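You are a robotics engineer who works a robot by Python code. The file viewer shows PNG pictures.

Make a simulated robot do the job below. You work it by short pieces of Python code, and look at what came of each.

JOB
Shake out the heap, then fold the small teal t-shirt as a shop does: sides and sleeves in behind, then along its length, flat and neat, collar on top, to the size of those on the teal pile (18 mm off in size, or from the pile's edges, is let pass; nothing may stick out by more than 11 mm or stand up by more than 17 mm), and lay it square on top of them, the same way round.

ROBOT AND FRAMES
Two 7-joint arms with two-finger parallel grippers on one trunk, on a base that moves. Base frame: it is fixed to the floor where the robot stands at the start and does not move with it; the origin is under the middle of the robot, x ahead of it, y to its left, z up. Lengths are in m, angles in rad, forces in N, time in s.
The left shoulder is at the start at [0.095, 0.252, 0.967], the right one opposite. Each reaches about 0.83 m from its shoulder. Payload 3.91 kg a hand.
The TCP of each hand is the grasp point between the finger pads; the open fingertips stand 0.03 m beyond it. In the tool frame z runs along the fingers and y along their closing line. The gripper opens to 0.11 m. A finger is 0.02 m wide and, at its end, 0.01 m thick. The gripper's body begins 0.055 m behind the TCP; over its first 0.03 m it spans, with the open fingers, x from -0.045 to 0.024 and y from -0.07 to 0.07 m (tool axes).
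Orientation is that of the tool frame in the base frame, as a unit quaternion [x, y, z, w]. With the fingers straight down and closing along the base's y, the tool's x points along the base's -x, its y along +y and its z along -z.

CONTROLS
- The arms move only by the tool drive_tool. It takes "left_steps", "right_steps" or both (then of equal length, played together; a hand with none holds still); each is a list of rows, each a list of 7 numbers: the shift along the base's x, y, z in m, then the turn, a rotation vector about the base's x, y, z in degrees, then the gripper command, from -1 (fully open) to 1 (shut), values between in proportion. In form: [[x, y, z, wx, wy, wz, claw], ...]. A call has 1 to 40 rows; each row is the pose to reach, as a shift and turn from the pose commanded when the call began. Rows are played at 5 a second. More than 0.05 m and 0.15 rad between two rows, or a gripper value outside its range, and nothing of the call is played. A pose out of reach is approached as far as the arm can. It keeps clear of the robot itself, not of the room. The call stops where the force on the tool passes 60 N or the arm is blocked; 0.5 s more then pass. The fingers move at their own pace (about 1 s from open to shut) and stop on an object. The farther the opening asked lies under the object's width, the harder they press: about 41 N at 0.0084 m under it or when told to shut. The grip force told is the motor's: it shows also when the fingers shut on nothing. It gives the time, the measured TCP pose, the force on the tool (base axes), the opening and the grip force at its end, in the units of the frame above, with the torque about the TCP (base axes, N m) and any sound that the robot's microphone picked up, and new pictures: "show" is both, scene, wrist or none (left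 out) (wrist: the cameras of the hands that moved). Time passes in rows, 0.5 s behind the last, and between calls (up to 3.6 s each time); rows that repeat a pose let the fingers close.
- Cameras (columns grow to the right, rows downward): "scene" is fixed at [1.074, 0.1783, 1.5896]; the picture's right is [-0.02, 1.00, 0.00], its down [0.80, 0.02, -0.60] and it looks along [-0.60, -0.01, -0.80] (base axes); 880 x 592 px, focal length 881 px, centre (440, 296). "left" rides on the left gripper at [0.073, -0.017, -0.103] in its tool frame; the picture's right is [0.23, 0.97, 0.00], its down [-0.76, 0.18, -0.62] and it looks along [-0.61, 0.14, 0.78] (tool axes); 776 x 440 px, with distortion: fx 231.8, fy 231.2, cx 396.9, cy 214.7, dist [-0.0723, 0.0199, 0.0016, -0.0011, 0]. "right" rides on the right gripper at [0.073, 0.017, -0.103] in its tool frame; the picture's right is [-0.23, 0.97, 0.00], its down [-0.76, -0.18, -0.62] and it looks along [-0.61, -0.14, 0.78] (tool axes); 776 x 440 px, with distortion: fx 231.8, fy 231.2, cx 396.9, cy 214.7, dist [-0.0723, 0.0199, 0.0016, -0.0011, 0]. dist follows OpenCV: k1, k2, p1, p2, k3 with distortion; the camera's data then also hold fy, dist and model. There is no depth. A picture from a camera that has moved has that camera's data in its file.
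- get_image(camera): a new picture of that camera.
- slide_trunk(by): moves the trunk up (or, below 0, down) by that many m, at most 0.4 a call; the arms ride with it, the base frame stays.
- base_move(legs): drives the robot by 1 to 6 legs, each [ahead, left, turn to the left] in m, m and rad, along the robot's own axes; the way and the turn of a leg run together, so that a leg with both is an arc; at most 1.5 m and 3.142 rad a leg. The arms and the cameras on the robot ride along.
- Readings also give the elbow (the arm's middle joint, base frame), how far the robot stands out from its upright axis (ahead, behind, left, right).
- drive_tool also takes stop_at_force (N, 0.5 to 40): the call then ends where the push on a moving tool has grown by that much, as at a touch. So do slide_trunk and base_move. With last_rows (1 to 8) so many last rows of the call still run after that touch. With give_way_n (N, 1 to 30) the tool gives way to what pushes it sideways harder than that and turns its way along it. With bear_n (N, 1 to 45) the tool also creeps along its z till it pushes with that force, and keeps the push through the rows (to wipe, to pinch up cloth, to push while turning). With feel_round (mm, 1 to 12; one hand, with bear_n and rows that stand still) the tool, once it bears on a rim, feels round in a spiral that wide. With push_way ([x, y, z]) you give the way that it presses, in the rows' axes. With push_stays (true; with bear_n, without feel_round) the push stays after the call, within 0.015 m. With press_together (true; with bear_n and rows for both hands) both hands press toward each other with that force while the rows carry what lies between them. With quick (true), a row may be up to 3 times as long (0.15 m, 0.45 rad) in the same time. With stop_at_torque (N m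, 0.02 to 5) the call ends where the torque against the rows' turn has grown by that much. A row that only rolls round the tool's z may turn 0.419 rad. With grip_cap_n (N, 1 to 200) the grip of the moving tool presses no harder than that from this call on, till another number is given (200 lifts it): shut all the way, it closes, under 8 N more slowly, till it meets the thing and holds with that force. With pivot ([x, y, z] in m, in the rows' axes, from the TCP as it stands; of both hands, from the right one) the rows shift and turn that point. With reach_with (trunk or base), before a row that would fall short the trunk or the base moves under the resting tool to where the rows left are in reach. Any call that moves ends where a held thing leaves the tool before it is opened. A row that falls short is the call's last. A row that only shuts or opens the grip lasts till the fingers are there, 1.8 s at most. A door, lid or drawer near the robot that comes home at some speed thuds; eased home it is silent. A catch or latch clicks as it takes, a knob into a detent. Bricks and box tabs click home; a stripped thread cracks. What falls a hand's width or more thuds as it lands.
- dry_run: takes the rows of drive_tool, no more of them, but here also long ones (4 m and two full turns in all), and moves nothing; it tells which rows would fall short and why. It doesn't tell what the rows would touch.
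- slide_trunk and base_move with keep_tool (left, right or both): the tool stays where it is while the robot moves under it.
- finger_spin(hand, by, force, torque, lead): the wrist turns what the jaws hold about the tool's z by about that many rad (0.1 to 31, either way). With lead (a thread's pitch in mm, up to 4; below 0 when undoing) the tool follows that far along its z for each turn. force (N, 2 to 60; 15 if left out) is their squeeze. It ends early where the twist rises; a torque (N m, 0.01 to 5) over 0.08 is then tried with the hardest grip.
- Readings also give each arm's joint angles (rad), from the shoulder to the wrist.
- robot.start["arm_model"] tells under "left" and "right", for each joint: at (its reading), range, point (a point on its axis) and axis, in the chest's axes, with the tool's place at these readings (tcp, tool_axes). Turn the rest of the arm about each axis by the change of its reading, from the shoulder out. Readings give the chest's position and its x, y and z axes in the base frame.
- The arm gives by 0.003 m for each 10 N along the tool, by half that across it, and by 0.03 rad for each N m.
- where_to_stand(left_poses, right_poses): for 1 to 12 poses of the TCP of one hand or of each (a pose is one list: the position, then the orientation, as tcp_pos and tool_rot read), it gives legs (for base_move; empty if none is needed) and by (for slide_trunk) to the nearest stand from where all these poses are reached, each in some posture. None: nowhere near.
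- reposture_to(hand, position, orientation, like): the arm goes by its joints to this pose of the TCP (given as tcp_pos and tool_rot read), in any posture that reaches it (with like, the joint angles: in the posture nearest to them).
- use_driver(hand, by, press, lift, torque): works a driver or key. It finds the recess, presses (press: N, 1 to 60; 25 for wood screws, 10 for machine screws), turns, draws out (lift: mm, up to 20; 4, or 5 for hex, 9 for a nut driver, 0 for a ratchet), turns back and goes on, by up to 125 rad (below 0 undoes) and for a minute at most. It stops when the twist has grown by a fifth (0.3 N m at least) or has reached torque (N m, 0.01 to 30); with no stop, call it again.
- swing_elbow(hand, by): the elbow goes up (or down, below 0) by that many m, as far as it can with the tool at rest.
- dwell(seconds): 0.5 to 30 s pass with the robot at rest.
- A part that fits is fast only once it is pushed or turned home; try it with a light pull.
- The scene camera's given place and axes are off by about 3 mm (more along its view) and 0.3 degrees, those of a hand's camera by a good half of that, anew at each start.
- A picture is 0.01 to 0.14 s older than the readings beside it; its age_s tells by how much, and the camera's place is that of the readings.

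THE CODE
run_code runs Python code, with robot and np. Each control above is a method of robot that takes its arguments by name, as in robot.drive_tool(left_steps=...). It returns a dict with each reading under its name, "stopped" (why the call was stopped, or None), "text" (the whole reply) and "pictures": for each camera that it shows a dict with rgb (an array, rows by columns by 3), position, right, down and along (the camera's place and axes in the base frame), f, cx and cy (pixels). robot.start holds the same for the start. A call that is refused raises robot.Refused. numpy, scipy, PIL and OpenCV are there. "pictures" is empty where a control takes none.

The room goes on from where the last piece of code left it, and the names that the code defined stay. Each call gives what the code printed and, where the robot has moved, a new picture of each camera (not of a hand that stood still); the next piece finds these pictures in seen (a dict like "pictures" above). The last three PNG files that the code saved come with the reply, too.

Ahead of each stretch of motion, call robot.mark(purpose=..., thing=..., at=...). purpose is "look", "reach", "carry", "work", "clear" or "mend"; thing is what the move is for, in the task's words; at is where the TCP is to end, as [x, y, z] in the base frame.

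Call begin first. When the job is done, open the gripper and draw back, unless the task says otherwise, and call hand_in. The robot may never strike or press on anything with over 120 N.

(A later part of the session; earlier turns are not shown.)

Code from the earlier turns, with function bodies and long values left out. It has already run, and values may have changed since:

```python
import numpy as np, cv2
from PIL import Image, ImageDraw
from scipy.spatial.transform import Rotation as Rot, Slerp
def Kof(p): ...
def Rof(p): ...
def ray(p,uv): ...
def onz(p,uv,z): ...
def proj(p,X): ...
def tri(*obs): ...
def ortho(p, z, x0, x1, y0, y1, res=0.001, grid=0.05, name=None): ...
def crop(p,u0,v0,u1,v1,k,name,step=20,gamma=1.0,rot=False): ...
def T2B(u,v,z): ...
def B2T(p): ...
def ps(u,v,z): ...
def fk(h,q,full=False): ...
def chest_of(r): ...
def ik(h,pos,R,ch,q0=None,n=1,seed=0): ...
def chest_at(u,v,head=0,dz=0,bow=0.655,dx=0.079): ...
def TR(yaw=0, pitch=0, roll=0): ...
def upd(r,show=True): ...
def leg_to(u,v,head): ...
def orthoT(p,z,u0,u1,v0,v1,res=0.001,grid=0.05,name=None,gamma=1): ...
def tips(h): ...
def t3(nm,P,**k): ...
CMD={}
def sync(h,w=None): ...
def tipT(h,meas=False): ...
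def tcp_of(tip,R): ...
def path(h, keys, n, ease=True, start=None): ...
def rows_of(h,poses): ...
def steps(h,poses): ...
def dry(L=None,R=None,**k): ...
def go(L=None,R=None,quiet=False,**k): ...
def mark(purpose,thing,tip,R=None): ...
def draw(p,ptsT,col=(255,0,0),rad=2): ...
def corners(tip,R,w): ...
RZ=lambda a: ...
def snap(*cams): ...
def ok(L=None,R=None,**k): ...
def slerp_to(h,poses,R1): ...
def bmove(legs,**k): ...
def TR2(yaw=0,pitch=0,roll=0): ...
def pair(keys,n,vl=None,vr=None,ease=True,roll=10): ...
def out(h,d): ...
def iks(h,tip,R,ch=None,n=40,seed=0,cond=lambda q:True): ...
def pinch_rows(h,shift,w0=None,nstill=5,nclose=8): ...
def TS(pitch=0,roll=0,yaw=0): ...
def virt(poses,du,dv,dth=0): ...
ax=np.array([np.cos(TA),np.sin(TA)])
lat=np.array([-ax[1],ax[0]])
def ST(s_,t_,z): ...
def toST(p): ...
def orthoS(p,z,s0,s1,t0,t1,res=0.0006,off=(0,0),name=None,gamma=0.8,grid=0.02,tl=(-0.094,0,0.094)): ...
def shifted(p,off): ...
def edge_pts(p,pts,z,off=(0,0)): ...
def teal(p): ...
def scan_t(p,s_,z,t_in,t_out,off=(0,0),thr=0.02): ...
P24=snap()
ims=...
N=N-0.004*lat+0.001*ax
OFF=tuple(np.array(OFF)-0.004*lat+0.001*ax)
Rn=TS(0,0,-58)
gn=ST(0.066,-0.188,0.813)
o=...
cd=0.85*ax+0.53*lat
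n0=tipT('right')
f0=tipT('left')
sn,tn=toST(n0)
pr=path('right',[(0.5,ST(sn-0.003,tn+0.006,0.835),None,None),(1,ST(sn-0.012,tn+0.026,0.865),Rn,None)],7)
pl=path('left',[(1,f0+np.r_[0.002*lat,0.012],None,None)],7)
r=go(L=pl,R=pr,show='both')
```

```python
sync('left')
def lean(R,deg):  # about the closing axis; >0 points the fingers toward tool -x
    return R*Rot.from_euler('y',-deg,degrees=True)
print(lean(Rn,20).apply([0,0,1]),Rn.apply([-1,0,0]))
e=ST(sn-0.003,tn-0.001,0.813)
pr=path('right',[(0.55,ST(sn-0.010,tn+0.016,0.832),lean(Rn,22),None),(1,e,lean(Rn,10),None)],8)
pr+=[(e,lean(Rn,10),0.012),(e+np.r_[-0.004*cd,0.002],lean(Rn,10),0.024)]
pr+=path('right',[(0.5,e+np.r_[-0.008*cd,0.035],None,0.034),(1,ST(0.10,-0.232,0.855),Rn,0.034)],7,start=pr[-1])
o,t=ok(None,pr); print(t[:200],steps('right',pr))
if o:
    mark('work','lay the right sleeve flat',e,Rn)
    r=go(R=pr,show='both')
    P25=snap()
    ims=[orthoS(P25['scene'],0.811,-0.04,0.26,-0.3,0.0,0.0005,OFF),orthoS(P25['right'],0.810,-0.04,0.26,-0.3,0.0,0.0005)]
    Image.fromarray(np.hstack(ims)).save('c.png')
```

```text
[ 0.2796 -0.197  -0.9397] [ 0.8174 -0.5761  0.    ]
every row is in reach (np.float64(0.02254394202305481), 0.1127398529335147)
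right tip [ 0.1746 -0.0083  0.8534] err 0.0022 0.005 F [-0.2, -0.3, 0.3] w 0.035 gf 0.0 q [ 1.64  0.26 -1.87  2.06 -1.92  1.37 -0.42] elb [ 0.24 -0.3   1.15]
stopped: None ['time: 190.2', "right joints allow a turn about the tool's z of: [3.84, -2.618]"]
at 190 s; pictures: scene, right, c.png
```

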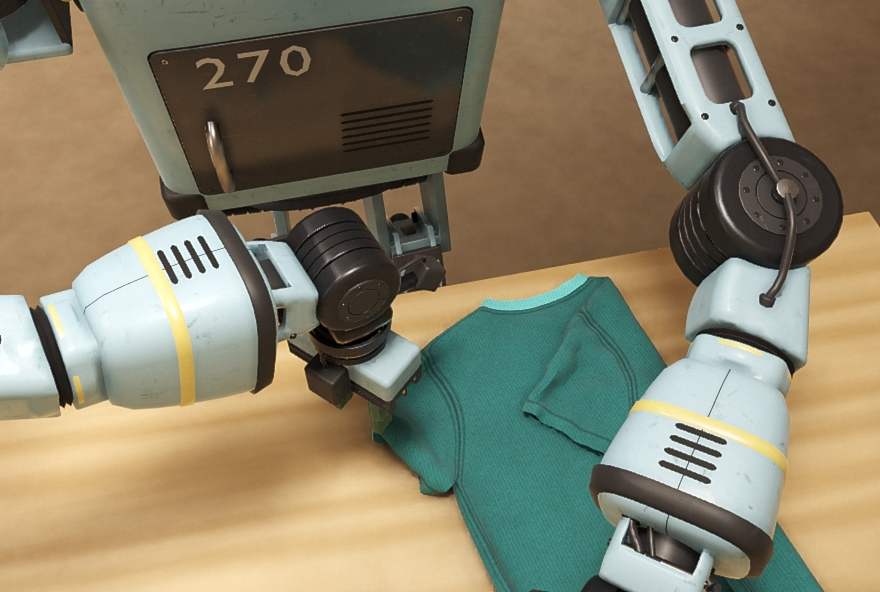

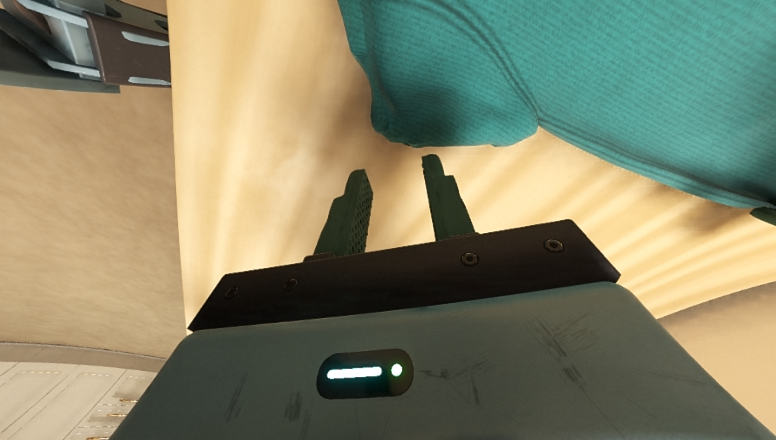

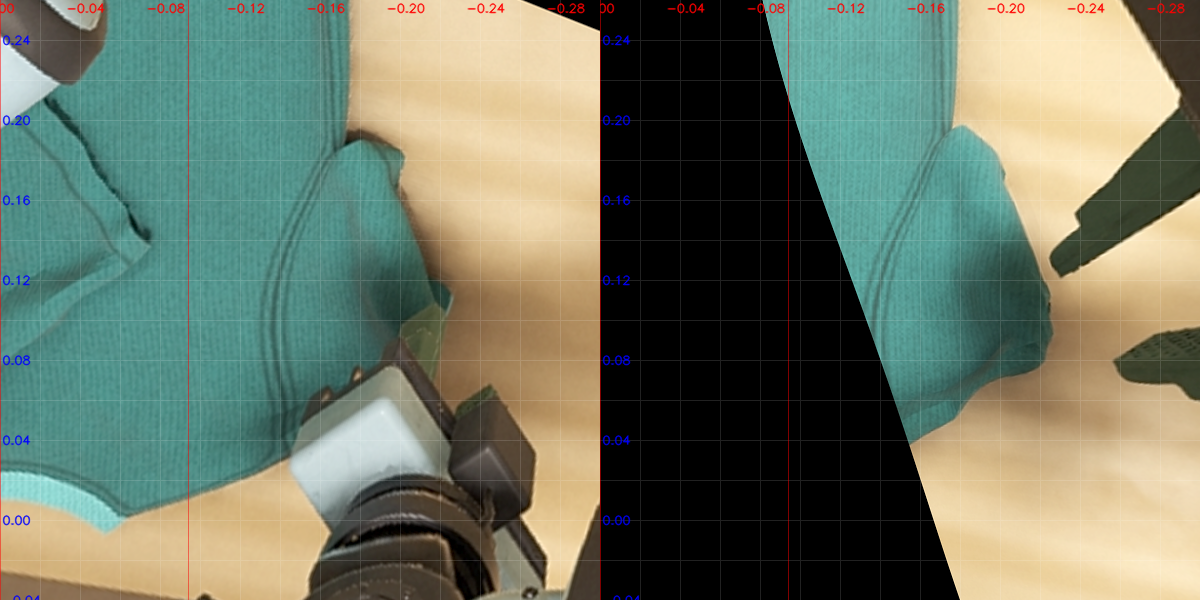

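```python
crop(P25['right'],340,20,560,170,4.5,'a.png',gamma=0.6,step=10)
crop(P25['scene'],350,390,480,510,6,'b.png',gamma=0.6,step=10)
```

```text
at 190 s; pictures: a.png, b.png
```

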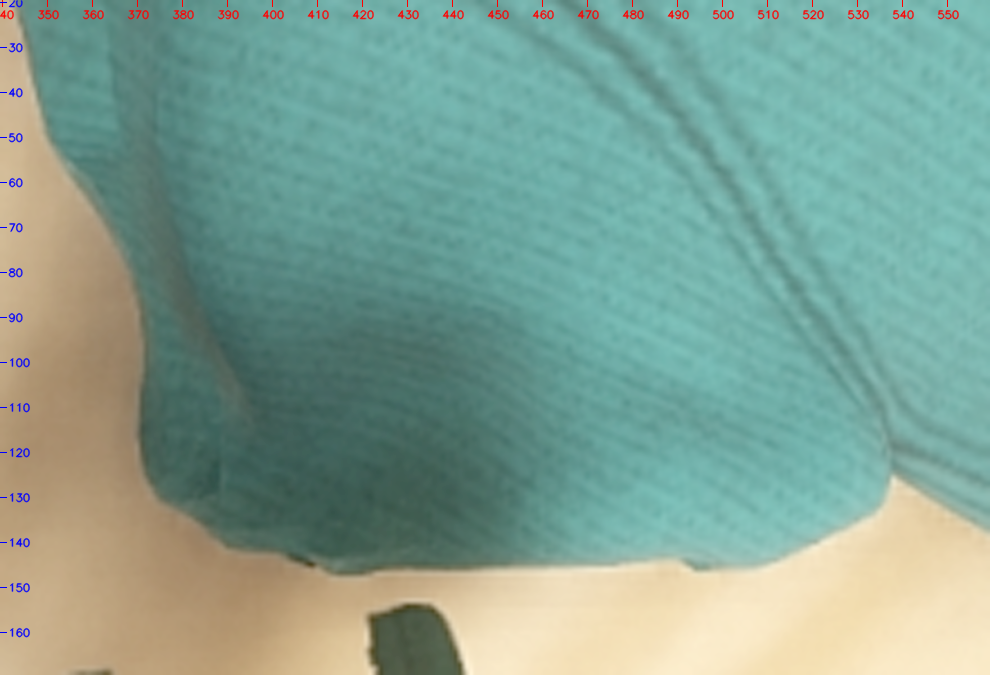

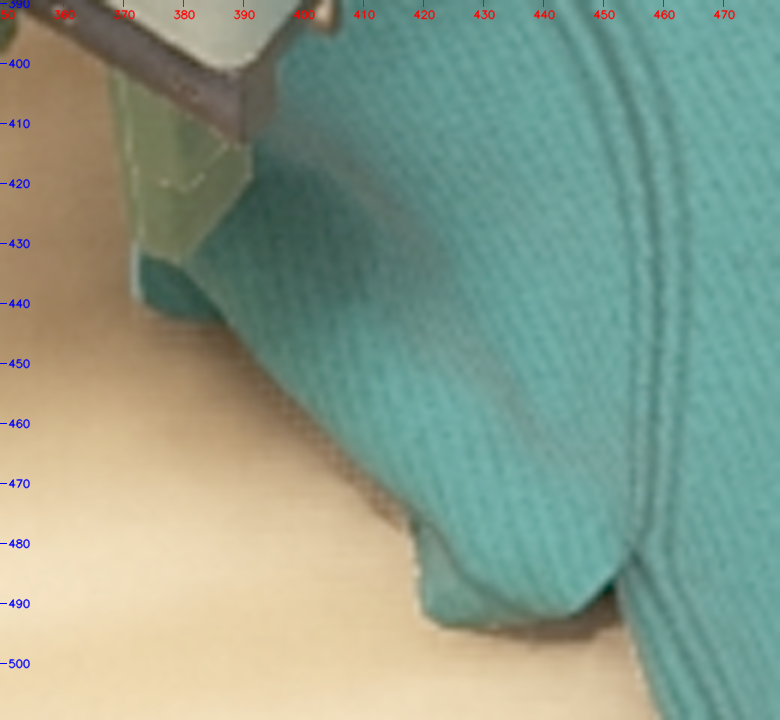

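```python
sync('right')
gn=ST(0.080,-0.209,0.812)
mark('reach','the right sleeve of the teal t-shirt',gn,Rn)
r=go(R=path('right',[(0.55,gn+[0,0,0.028],None,None),(1,gn,Rn,0.036)],6),show='wrist')
a=crop(r['pictures']['right'],300,90,500,250,3,'x.png',gamma=0.7)
def pinch_rows(h,shift,w0=None,nstill=5,nclose=7):
    p=tipT(h);R=CMD[h][1];w0=CMD[h][2] if w0 is None else w0
    rows=[(p,R,w0)]*nstill
    for i in range(1,nclose+1):
        f=i/nclose; rows.append((p+np.r_[np.array(shift)*f,0],R,w0*(1-f) if i<nclose and w0*(1-f)>0.0075 else 0))
    return rows+[rows[-1]]
mark('work','pinch the right sleeve',gn,Rn)
r=go(R=pinch_rows('right',0.009*cd),bear_n=6,show='wrist')
b=crop(r['pictures']['right'],300,90,500,250,3,'x.png',gamma=0.7)
Image.fromarray(np.hstack([a,b])).save('x.png'); print(toST(tipT('right')))
```

```text
right tip [0.15   0.0098 0.8123] err 0.0007 0.006 F [0.3, -0.3, 0.2] w 0.035 gf 0.1 q [ 1.55  0.18 -1.93  2.01 -2.02  1.35 -0.35] elb [ 0.23 -0.28  1.11]
stopped: None ['time: 191.8', "right joints allow a turn about the tool's z of: [3.84, -2.793]"]
right tip [0.1561 0.0156 0.8045] err 0.0076 0.003 F [0.0, -1.9, 5.8] w 0.0027 gf 16.9 q [ 1.53  0.17 -1.93  1.97 -2.03  1.33 -0.37] elb [ 0.23 -0.27  1.11]
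stopped: None ['time: 194.5', "right joints allow a turn about the tool's z of: [4.014, -2.793]"]
[ 0.0869 -0.205 ]
at 195 s; pictures: scene, right, x.png
```

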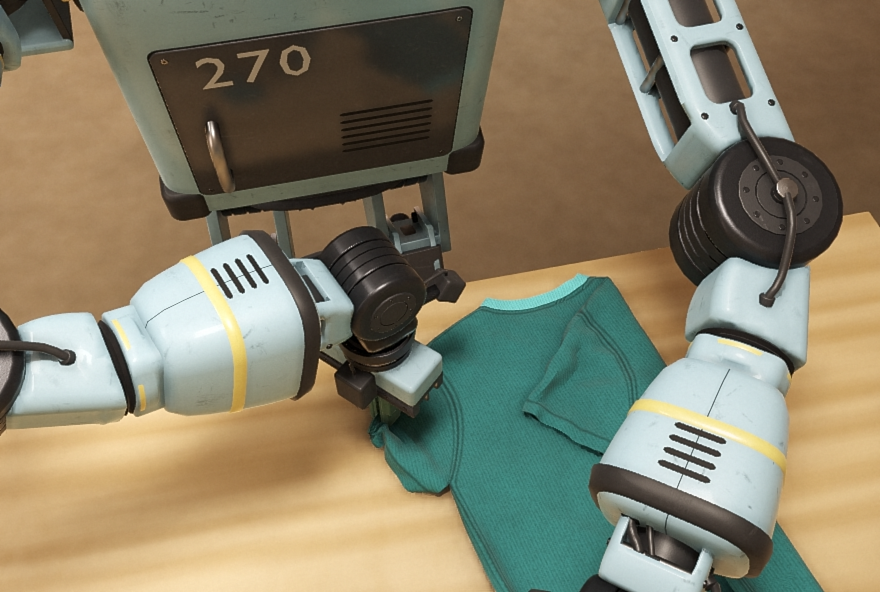

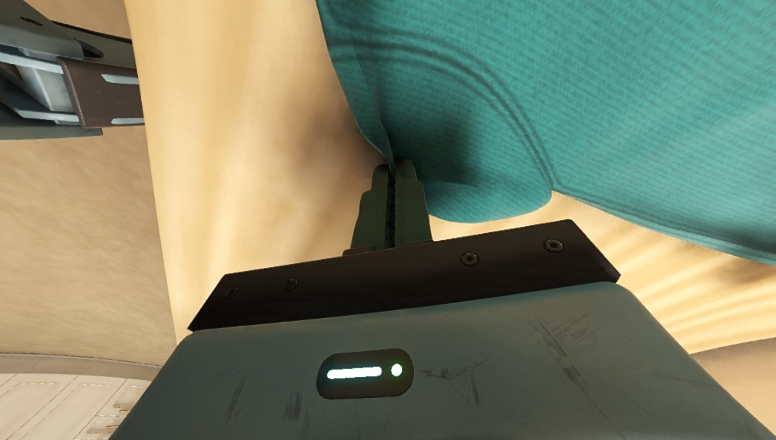

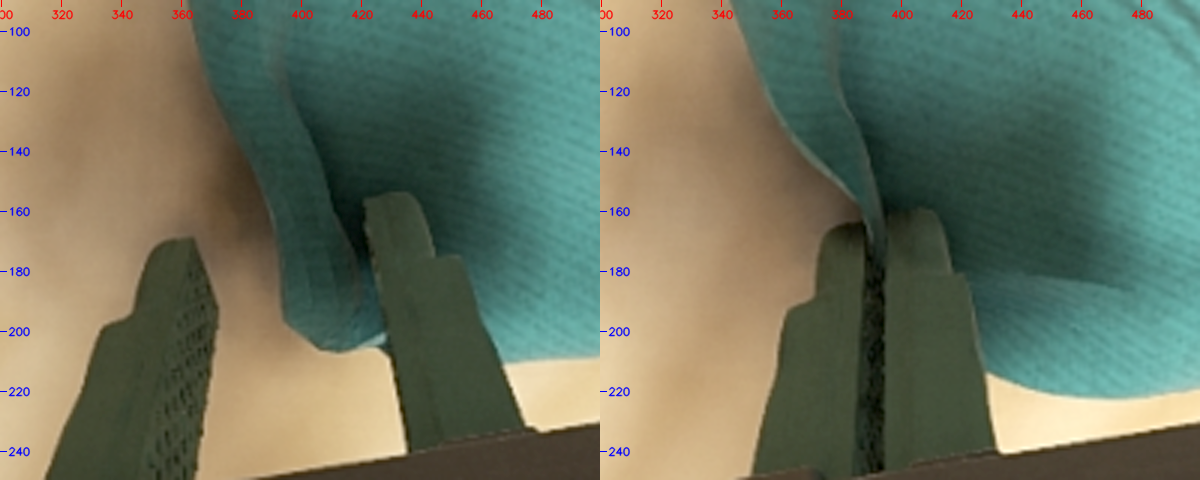

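```python
sn,tn=toST(tipT('right')); sf,tf=toST(tipT('left')); sn=0.085
pr=path('right',[(0.33,ST(sn,-0.197,0.848),TS(6,0,-45),None),(0.67,ST(sn,-0.162,0.886),TS(14,0,-26),None),(1,ST(sn,-0.108,0.903),TS(18,0,-3),None)],13)
pl=path('left',[(0.33,ST(sf,-0.160,0.833),TS(12,0),None),(0.67,ST(sf,-0.137,0.853),TS(12,0),None),(1,ST(sf,-0.102,0.862),TS(12,-4),None)],13)
o,t=ok(pl,pr); print(t[:300],steps('right',pr))
if o:
    mark('work','fold the right side and sleeve in',pr[-1][0],pr[-1][1])
    r=go(L=pl,R=pr)
```

```text
every row is in reach (np.float64(0.01638976149176174), 0.11102779642932087)
left tip [0.5066 0.1773 0.8614] err 0.0013 0.003 F [0.1, -0.5, 0.2] w 0.0023 gf 41.4 q [ 1.55  0.43 -1.5   1.17  1.21 -1.23  0.93] elb [0.22 0.37 1.13]
right tip [0.1393 0.1119 0.9007] err 0.0025 0.006 F [0.9, -0.3, -0.3] w 0.0027 gf 16.8 q [ 1.81 -0.22 -1.91  2.   -2.02  1.46 -0.94] elb [ 0.23 -0.14  1.2 ]
stopped: None ['time: 197.8', "left joints allow a turn about the tool's z of: [3.84, -2.094]", "right joints allow a turn about the tool's z of: [4.363, -1.047]"]
at 198 s; pictures: scene, right, left
```

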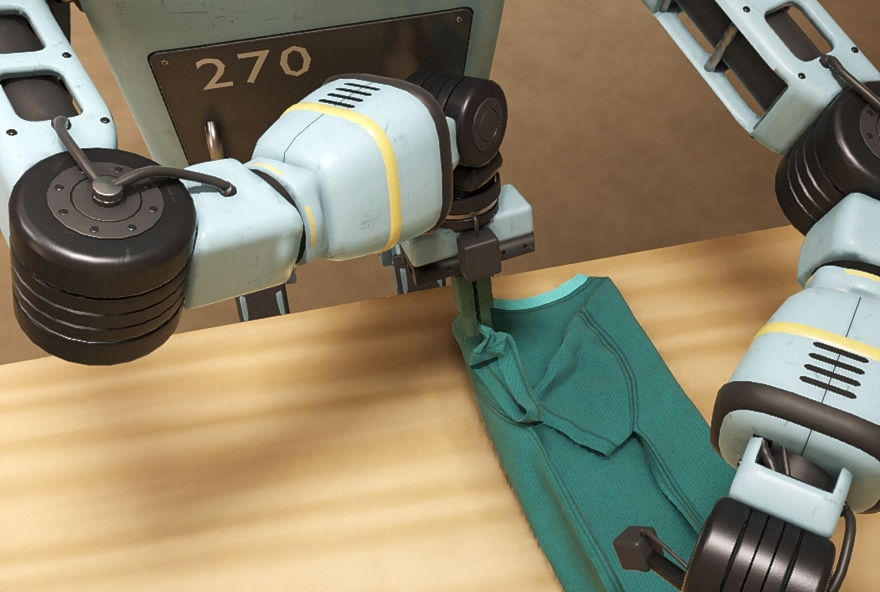

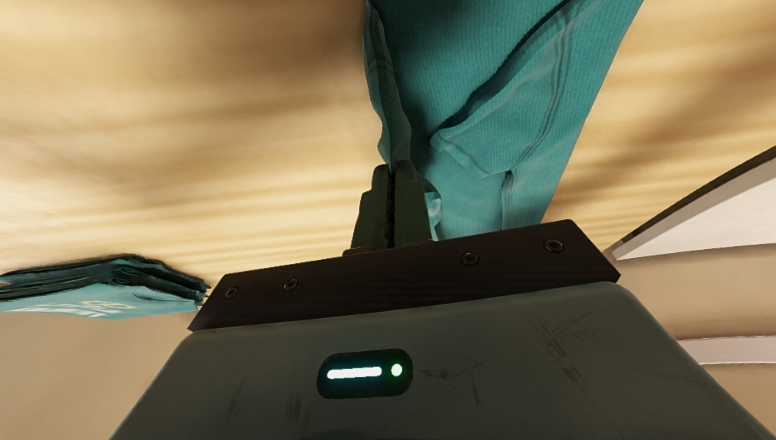

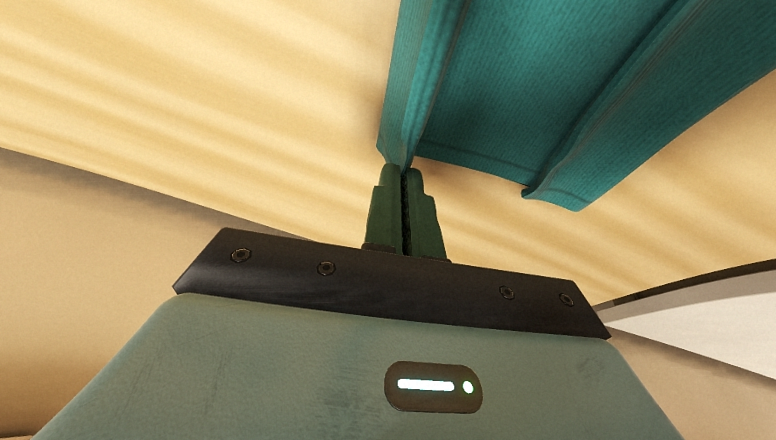

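```python
mark('work','fold the right side and sleeve in',ST(sn,0.008,0.83),TS(0,0,50))
r=bmove([[-0.025,0.165,0]],keep_tool='both')
for pit,rol in[(12,-12),(5,-5)]:
    pr=path('right',[(0.33,ST(sn,-0.056,0.895),TS(16,rol*.4,16),None),(0.67,ST(sn+0.002,-0.016,0.868),TS(14,rol*.8,35),None),(1,ST(sn+0.003,0.004,0.832),TS(pit,rol,48),None)],13)
    pl=path('left',[(0.33,ST(sf,-0.070,0.857),TS(14,-10),None),(0.67,ST(sf,-0.043,0.840),TS(14,-18),None),(1,ST(sf,-0.028,0.818),TS(14,-25),None)],13)
    o,t=ok(pl,pr); print(t[:300],steps('right',pr))
    if o: break
if o:
    r=go(L=pl,R=pr)
    P26=snap()
    ims=[orthoS(P26['scene'],0.811,-0.04,0.52,-0.14,0.14,0.0007,OFF),orthoS(P26['right'],0.811,-0.04,0.52,-0.14,0.14,0.0007),orthoS(P26['left'],0.808,-0.04,0.52,-0.14,0.14,0.0007)]
    Image.fromarray(np.hstack(ims)).save('c.png')
```

```text
left [0.5067 0.178  0.8618] [0.0, -0.1, 0.1] 0.0023
right [0.1393 0.113  0.9013] [0.8, -0.2, -0.3] 0.0027
base [-0.1415  0.1727  0.    ] -0.3045352400183023 stopped None
every row is in reach (np.float64(0.015874562559400684), 0.10325336581289606)
left tip [0.4947 0.2488 0.8186] err 0.0010 0.007 F [0.9, 0.0, 0.1] w 0.0023 gf 41.1 q [ 1.35  0.32 -1.31  1.04  1.25 -0.93  0.74] elb [0.18 0.5  1.07]
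right tip [0.1239 0.2225 0.8318] err 0.0004 0.003 F [0.5, -0.4, 0.5] w 0.0027 gf 16.6 q [ 1.78 -0.23 -2.09  1.89 -1.91  1.4  -1.9 ] elb [0.21 0.02 1.18]
stopped: None ['time: 205.2', "left joints allow a turn about the tool's z of: [3.665, -2.793]", "right joints allow a turn about the tool's z of: [5.236, -1.047]"]
at 205 s; pictures: scene, right, left, c.png
```

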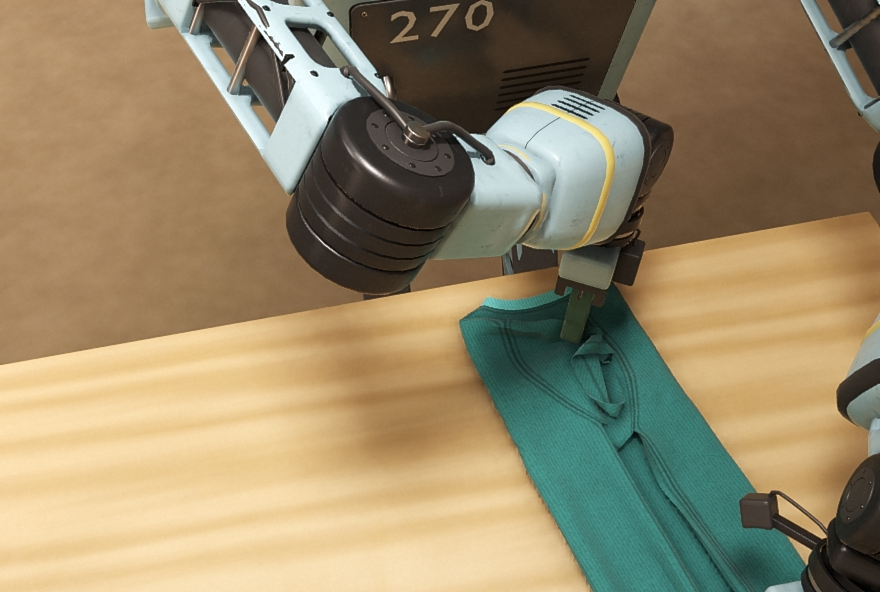

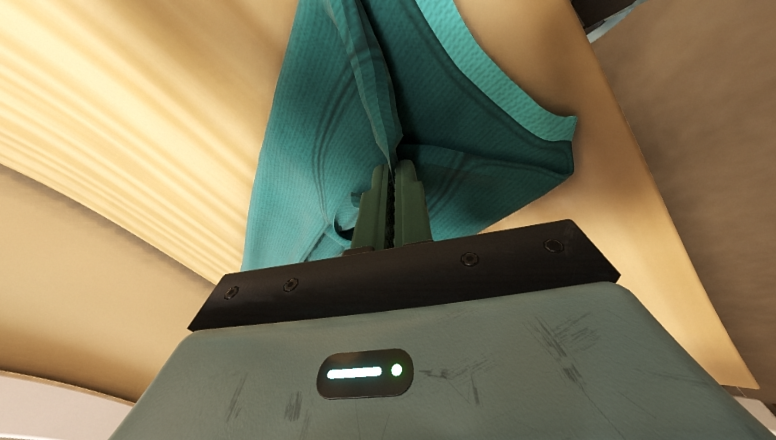

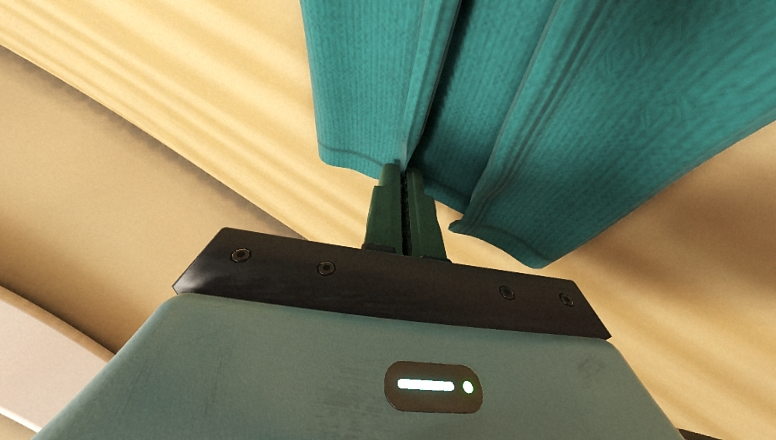

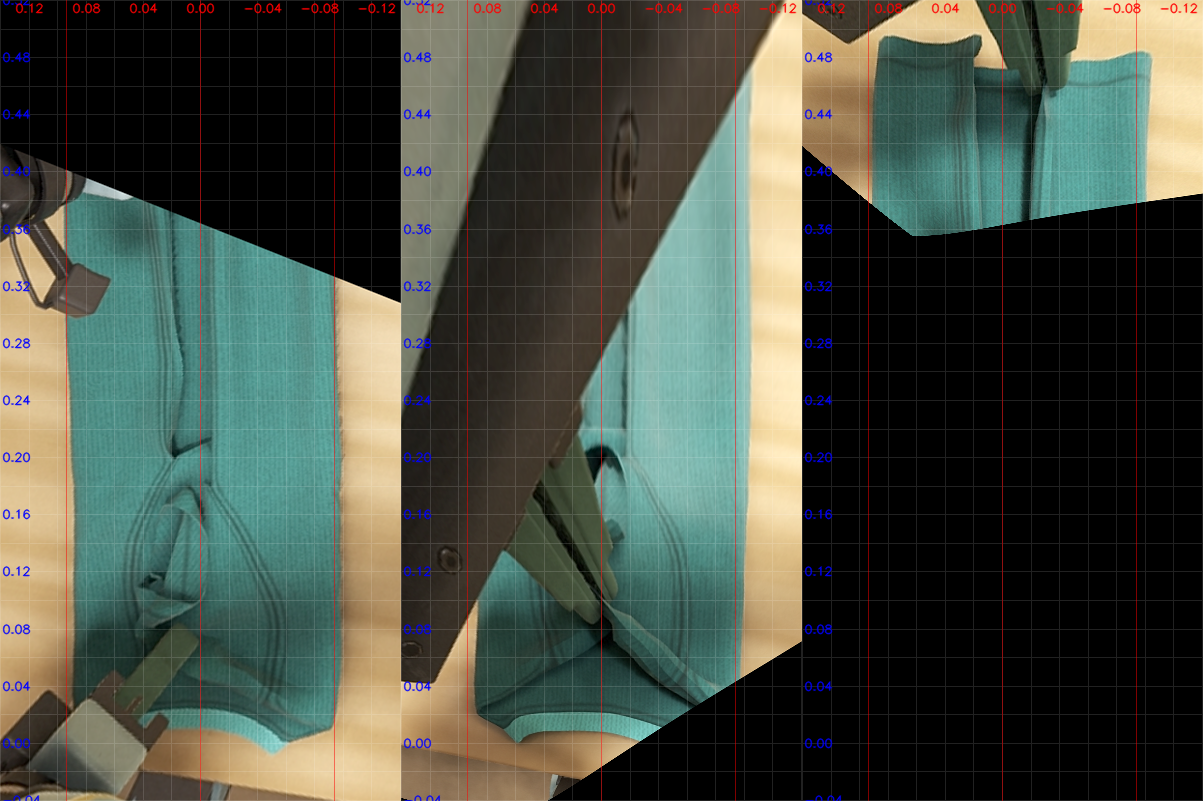

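```python
Rc=CMD['right'][1]; e=ST(sn+0.003,0.004,0.826)
yd=B2T(T2B(0,0,0)+Rc.apply([0,1,0]))
pr=[(e,Rc,0.0),(e,Rc,0.011),(e+0.004*yd+[0,0,0.002],Rc,0.022)]
pr+=path('right',[(0.4,e+0.012*yd+[0,0,0.035],None,0.03),(1,ST(0.115,0.0,0.90),TS(0,0,5),0.034)],10,start=pr[-1])
o,t=ok(None,pr); print(t[:200],steps('right',pr))
if o:
    mark('reach','the curled right cuff',pr[-1][0],pr[-1][1])
    r=go(R=pr,show='both')
    P27=snap()
    crop(P27['right'],300,40,500,200,5,'a.png',gamma=0.6,step=10)
    crop(P27['scene'],520,300,680,460,5,'b.png',gamma=0.6,step=10)
```

```text
every row is in reach (np.float64(0.012973943033128562), 0.16971613954946588)
Traceback (most recent call last):
  File "code89", line 9, in <module>
    r=go(R=pr,show='both')
  File "code9", line 37, in go
    r=upd(robot.drive_tool(**a,**k),show=False)
          ~~~~~~~~~~~~~~~~^^^^^^^^^
Refused: row 9 steps farther than a row can; nothing moved
at 205 s; pictures: scene
```

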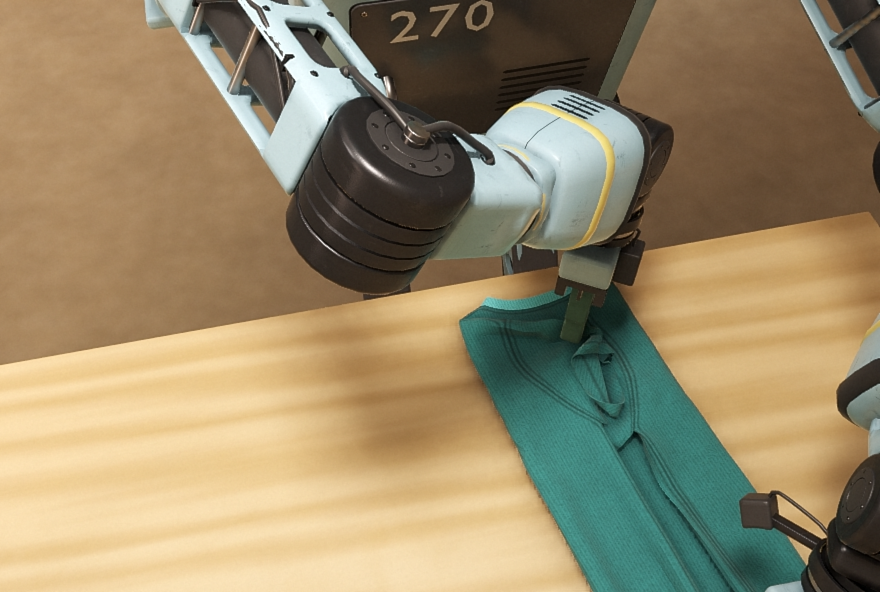

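```python
pr=pr[:3]; pr+=path('right',[(0.35,e+0.012*yd+[0,0,0.035],None,0.03),(1,ST(0.115,0.0,0.90),TS(0,0,5),0.034)],12,start=pr[-1])
print(steps('right',pr))
r=go(R=pr,show='both')
P27=snap()
crop(P27['right'],300,40,500,200,5,'a.png',gamma=0.6,step=10)
crop(P27['scene'],520,300,680,460,5,'b.png',gamma=0.6,step=10)
```

```text
(np.float64(0.010145589450051139), 0.1309833803538416)
right tip [0.151  0.2226 0.8997] err 0.0003 0.001 F [0.0, -0.2, 0.5] w 0.0346 gf 0.1 q [ 1.75  0.07 -1.8   1.95 -1.76  1.39 -1.48] elb [ 0.22 -0.07  1.18]
stopped: None ['time: 209.2', "right joints allow a turn about the tool's z of: [4.712, -1.396]"]
at 209 s; pictures: scene, right, a.png, b.png
```

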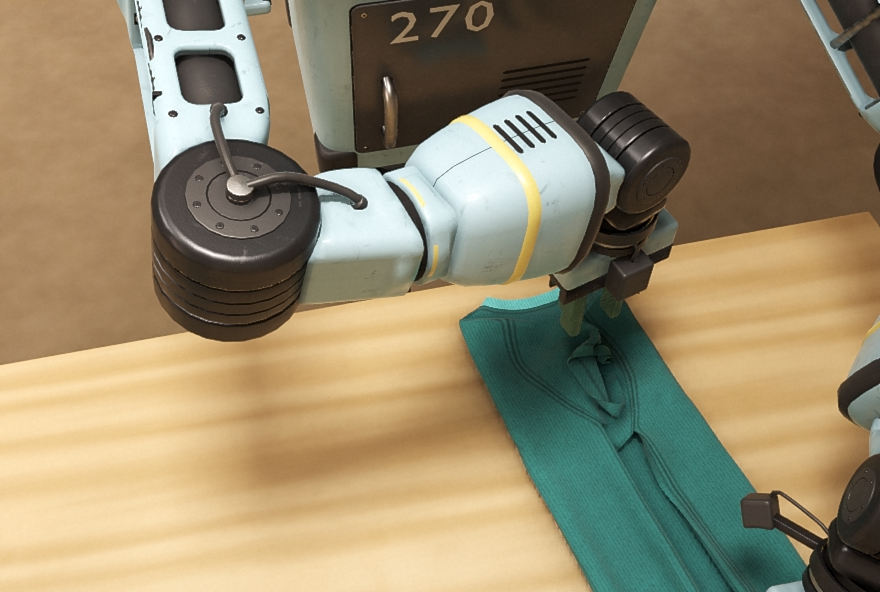

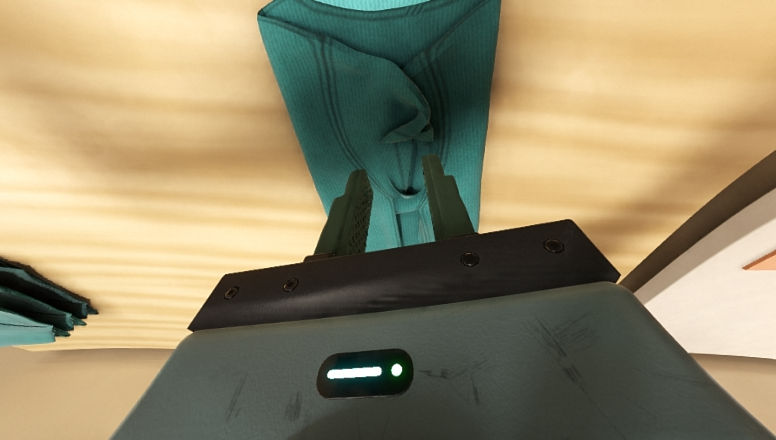

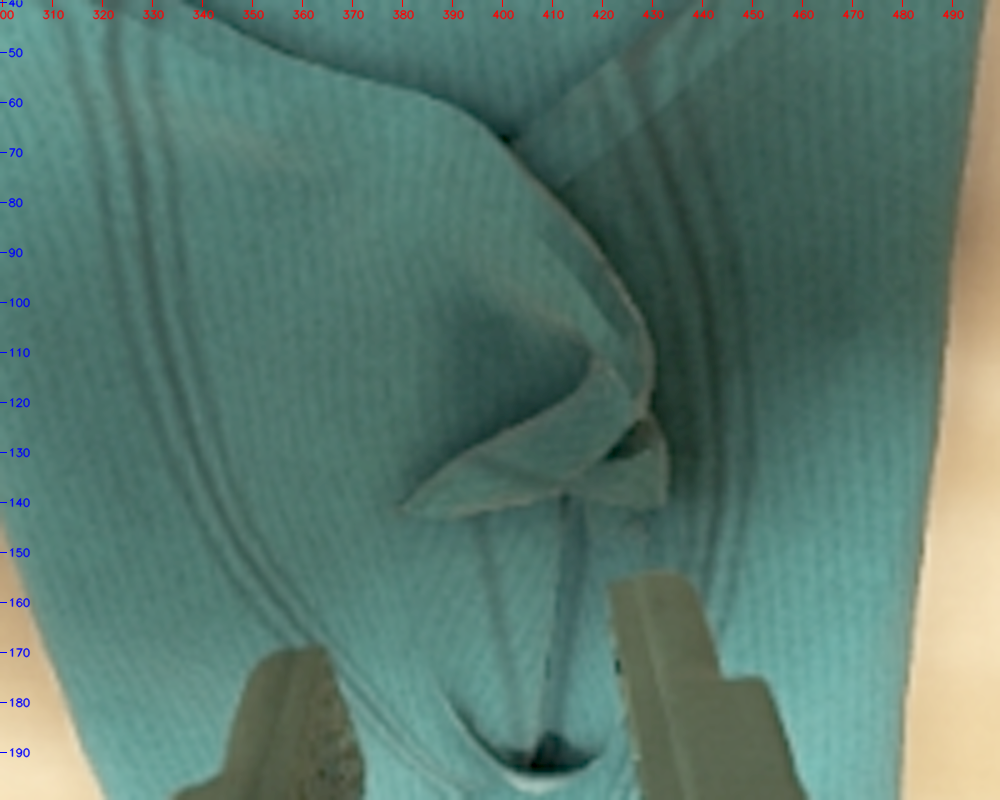

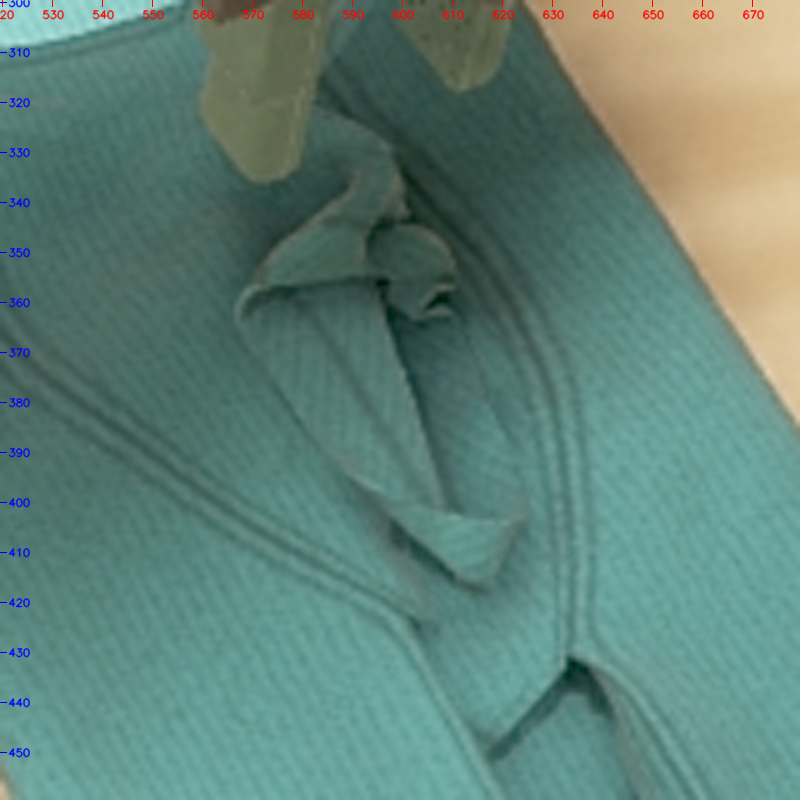

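```python
PX={'scene':shifted(P27['scene'],OFF),'right':P27['right']}
for nm,a,b in[('tipL',(568,360),(380,142)),('junction',(593,354),(413,137)),('peak',(592,333),(419,111)),('notch',(601,343),(427,123)),('knobR',(610,360),(432,140)),('underarm curl',(615,417),(407,197)),('cuff low',(608,401),(407,187)),('armpit',(603,423),(392,199))]:
    X,e=tri((PX['scene'],a),(PX['right'],b)); T=B2T(X); print(nm,toST(T),round(T[2],4),e)
crop(P27['right'],0,235,130,365,7,'a.png',gamma=0.6,step=10)
ims=[orthoS(P27['scene'],0.82,-0.02,0.24,-0.12,0.12,0.0004,OFF,gamma=0.55),orthoS(P27['right'],0.82,-0.02,0.24,-0.12,0.12,0.0004,gamma=0.55)]
Image.fromarray(np.hstack(ims)).save('c.png')
```

```text
tipL [ 0.1133 -0.0147] 0.8356 [0.0003, 0.0003]
junction [0.1143 0.0143] 0.8318 [0.0, 0.0]
peak [0.0925 0.0225] 0.836 [0.0013, 0.0013]
notch [0.1044 0.0282] 0.8307 [0.0007, 0.0007]
knobR [0.1228 0.0314] 0.8229 [0.0003, 0.0003]
underarm curl [0.1837 0.0021] 0.8233 [0.0013, 0.0013]
cuff low [0.1675 0.0031] 0.8283 [0.0005, 0.0005]
armpit [ 0.1847 -0.0133] 0.8233 [0.0027, 0.0027]
at 209 s; pictures: a.png, c.png
```

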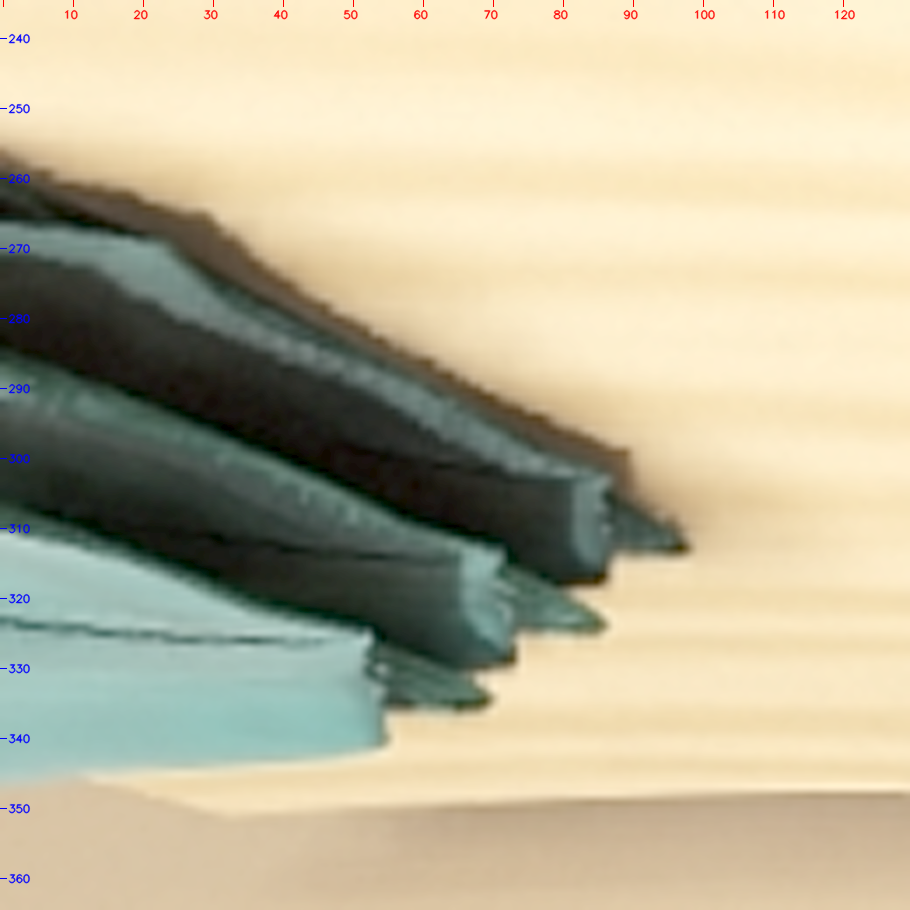

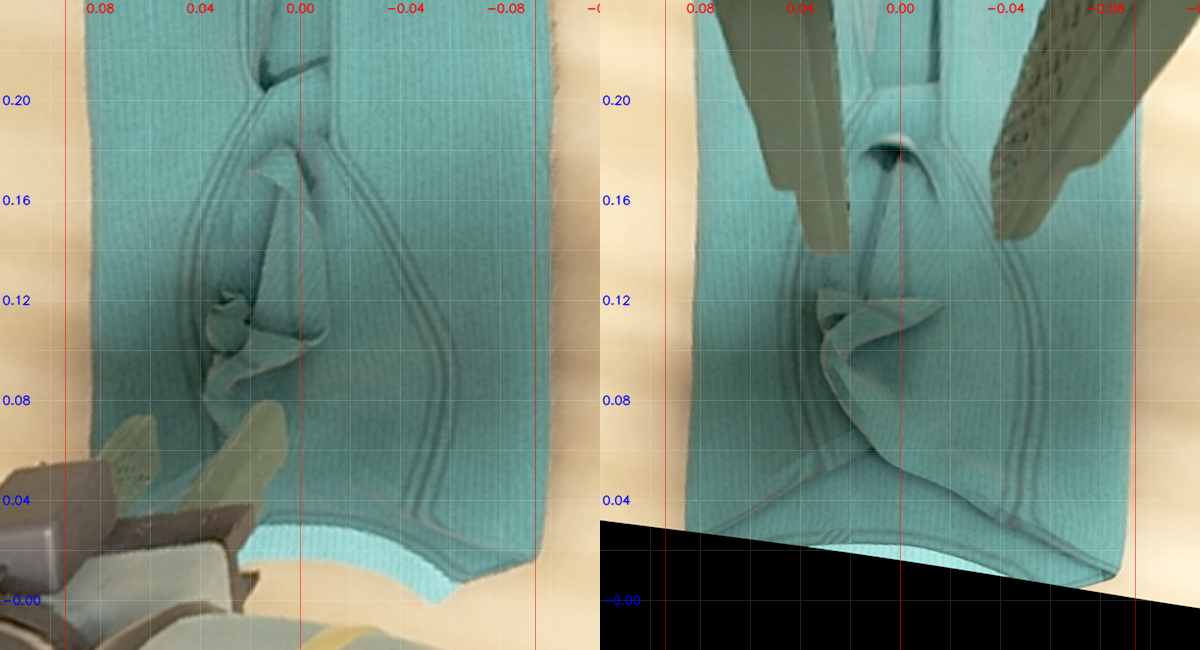

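```python
Rm=TS(0,0,-75); g=ST(0.109,-0.003,0.8245)
pr=path('right',[(0.75,g+[0,0,0.03],Rm,0.028),(1,g,Rm,0.028)],17)
o,t=ok(None,pr); print(t[:200],steps('right',pr))
mark('mend','the curled right cuff',g,Rm)
r=go(R=pr,show='wrist')
a=crop(r['pictures']['right'],300,80,500,250,3,'x.png',gamma=0.6)
pr=[(g,Rm,w) for w in(0.021,0.014,0.008,0,0)]
pr+=path('right',[(0.4,ST(0.112,0.008,0.846),None,None),(1,ST(0.122,0.036,0.836),None,None)],7,start=pr[-1])
r=go(R=pr,show='both')
b=crop(r['pictures']['right'],300,80,500,250,3,'x.png',gamma=0.6)
Image.fromarray(np.hstack([a,b])).save('x.png')
```

```text
every row is in reach (np.float64(0.0068107986729061265), 0.14375590262102586)
right tip [0.1453 0.2189 0.8245] err 0.0004 0.005 F [0.1, -0.3, 0.7] w 0.0285 gf 0.2 q [ 1.51  0.09 -1.82  1.87 -1.98  1.42 -0.13] elb [ 0.2  -0.08  1.1 ]
stopped: None ['time: 212.9', "right joints allow a turn about the tool's z of: [3.665, -2.967]"]
right tip [0.1521 0.2598 0.8356] err 0.0007 0.003 F [0.2, -0.1, 0.4] w 0.0023 gf 31.4 q [ 1.52 -0.02 -1.78  1.75 -1.94  1.44 -0.16] elb [ 0.2  -0.04  1.11]
stopped: None ['time: 216.6', "right joints allow a turn about the tool's z of: [3.665, -2.793]"]
at 217 s; pictures: scene, right, x.png
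```

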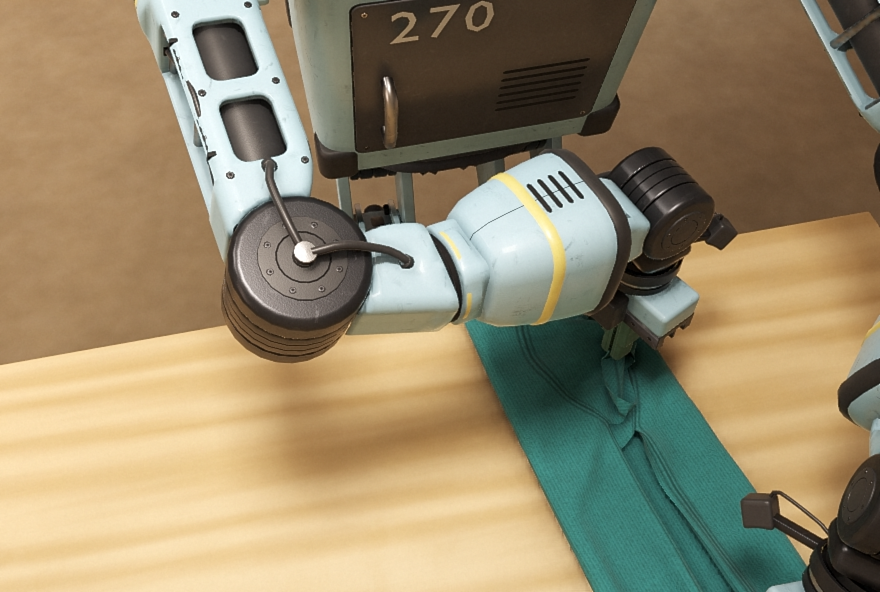

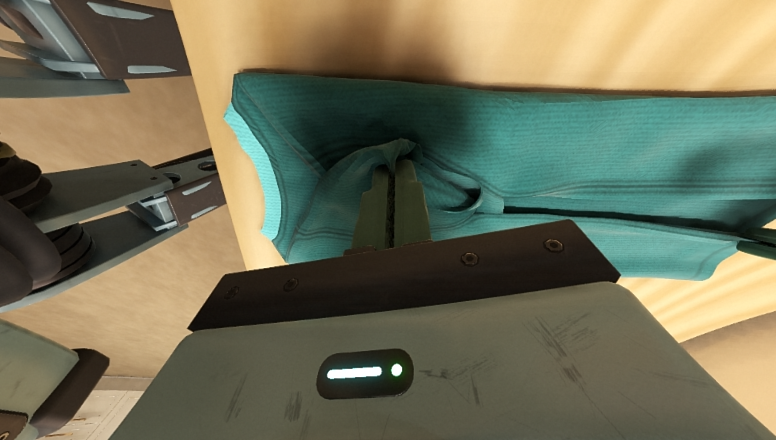

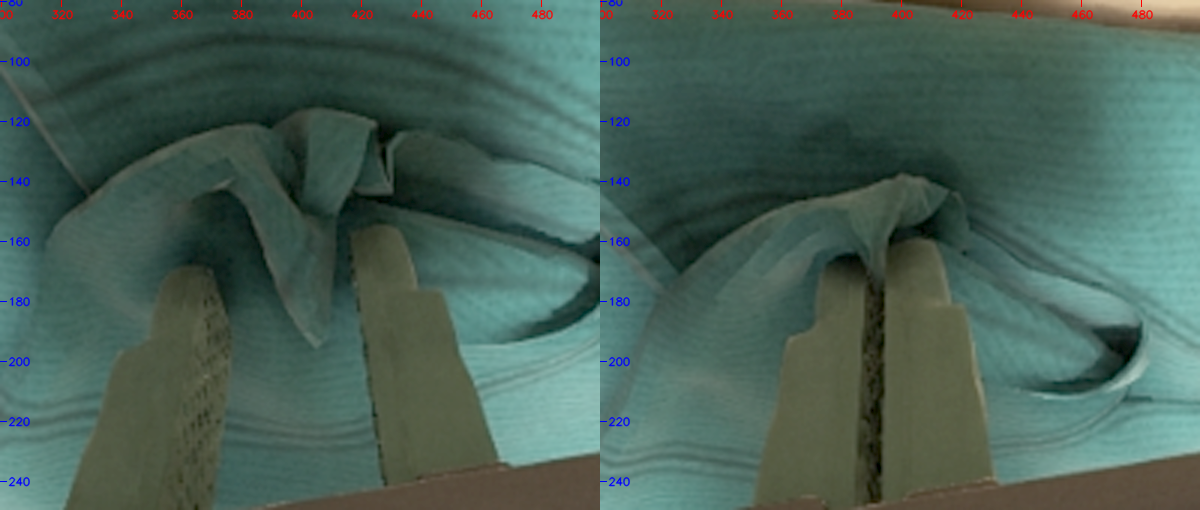

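```python
P28=snap()
for P in(P27,P28): print([(s_,round(float(scan_t(P['scene'],s_,0.811,-0.06,-0.13,OFF)),4)) for s_ in(0.04,0.08,0.12,0.16,0.2,0.24,0.28)])
crop(P28['scene'],540,320,680,460,6,'b.png',gamma=0.55,step=10)
ims=[orthoS(P28['scene'],0.82,-0.02,0.24,-0.12,0.12,0.0004,OFF,gamma=0.55),orthoS(P28['right'],0.82,-0.02,0.24,-0.12,0.12,0.0004,gamma=0.55)]
Image.fromarray(np.hstack(ims)).save('c.png')
```

```text
[(0.04, -0.0958), (0.08, -0.0972), (0.12, -0.0977), (0.16, -0.0977), (0.2, -0.0982), (0.24, -0.0961), (0.28, -0.0944)]
[(0.04, -0.0882), (0.08, -0.0904), (0.12, -0.0912), (0.16, -0.0921), (0.2, -0.0925), (0.24, -0.093), (0.28, -0.093)]
at 217 s; pictures: b.png, c.png
```

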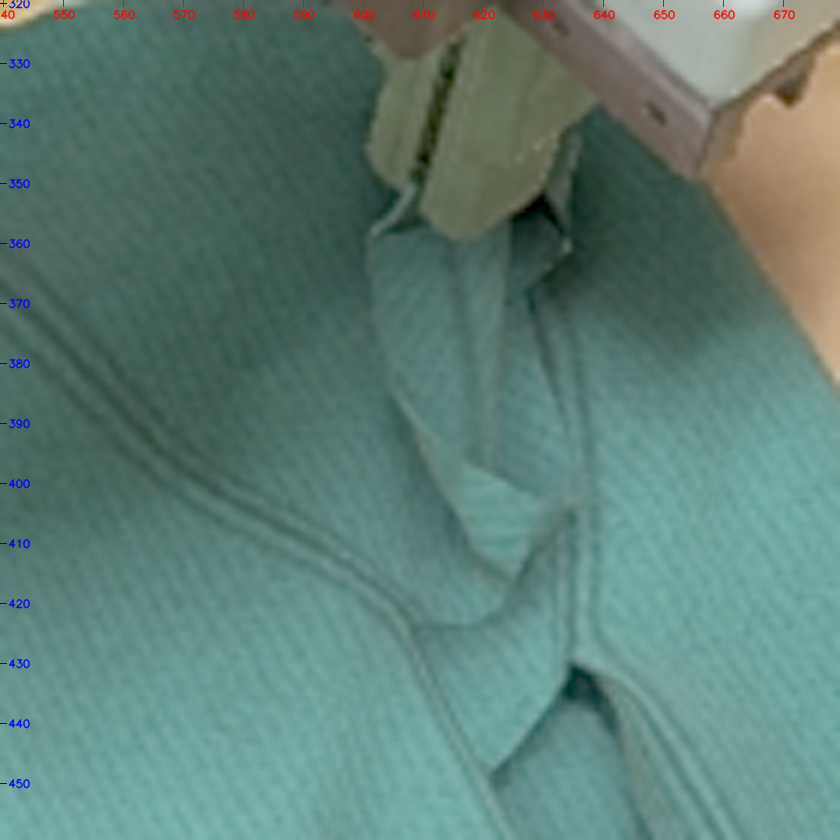

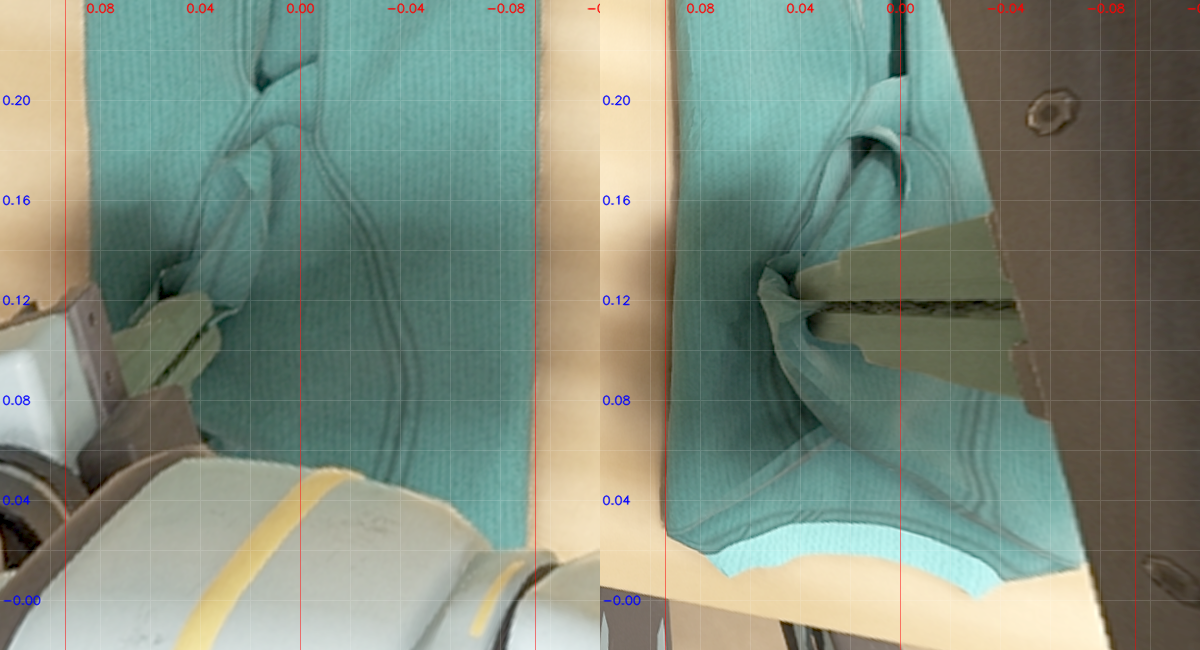

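```python
e=ST(0.121,0.032,0.830)
pr=[(e,Rm,0.0),(e,Rm,0.011),(e+[0,0,0.003],Rm,0.022)]
pr+=path('right',[(0.5,e+[0,0,0.03],None,0.03),(1,ST(0.125,0.035,0.875),Rm,0.03)],5,start=pr[-1])
r=go(R=pr,show='both')
P29=snap()
crop(P29['right'],300,40,500,200,5,'a.png',gamma=0.55,step=10)
crop(P29['scene'],540,310,680,450,6,'b.png',gamma=0.55,step=10)
```

```text
right tip [0.1554 0.2585 0.8749] err 0.0001 0.002 F [0.1, 0.1, 0.3] w 0.0308 gf 0.0 q [ 1.58 -0.02 -1.72  1.8  -1.87  1.5  -0.15] elb [ 0.21 -0.04  1.13]
stopped: None ['time: 223.6', "right joints allow a turn about the tool's z of: [3.491, -2.793]"]
at 224 s; pictures: scene, right, a.png, b.png
```

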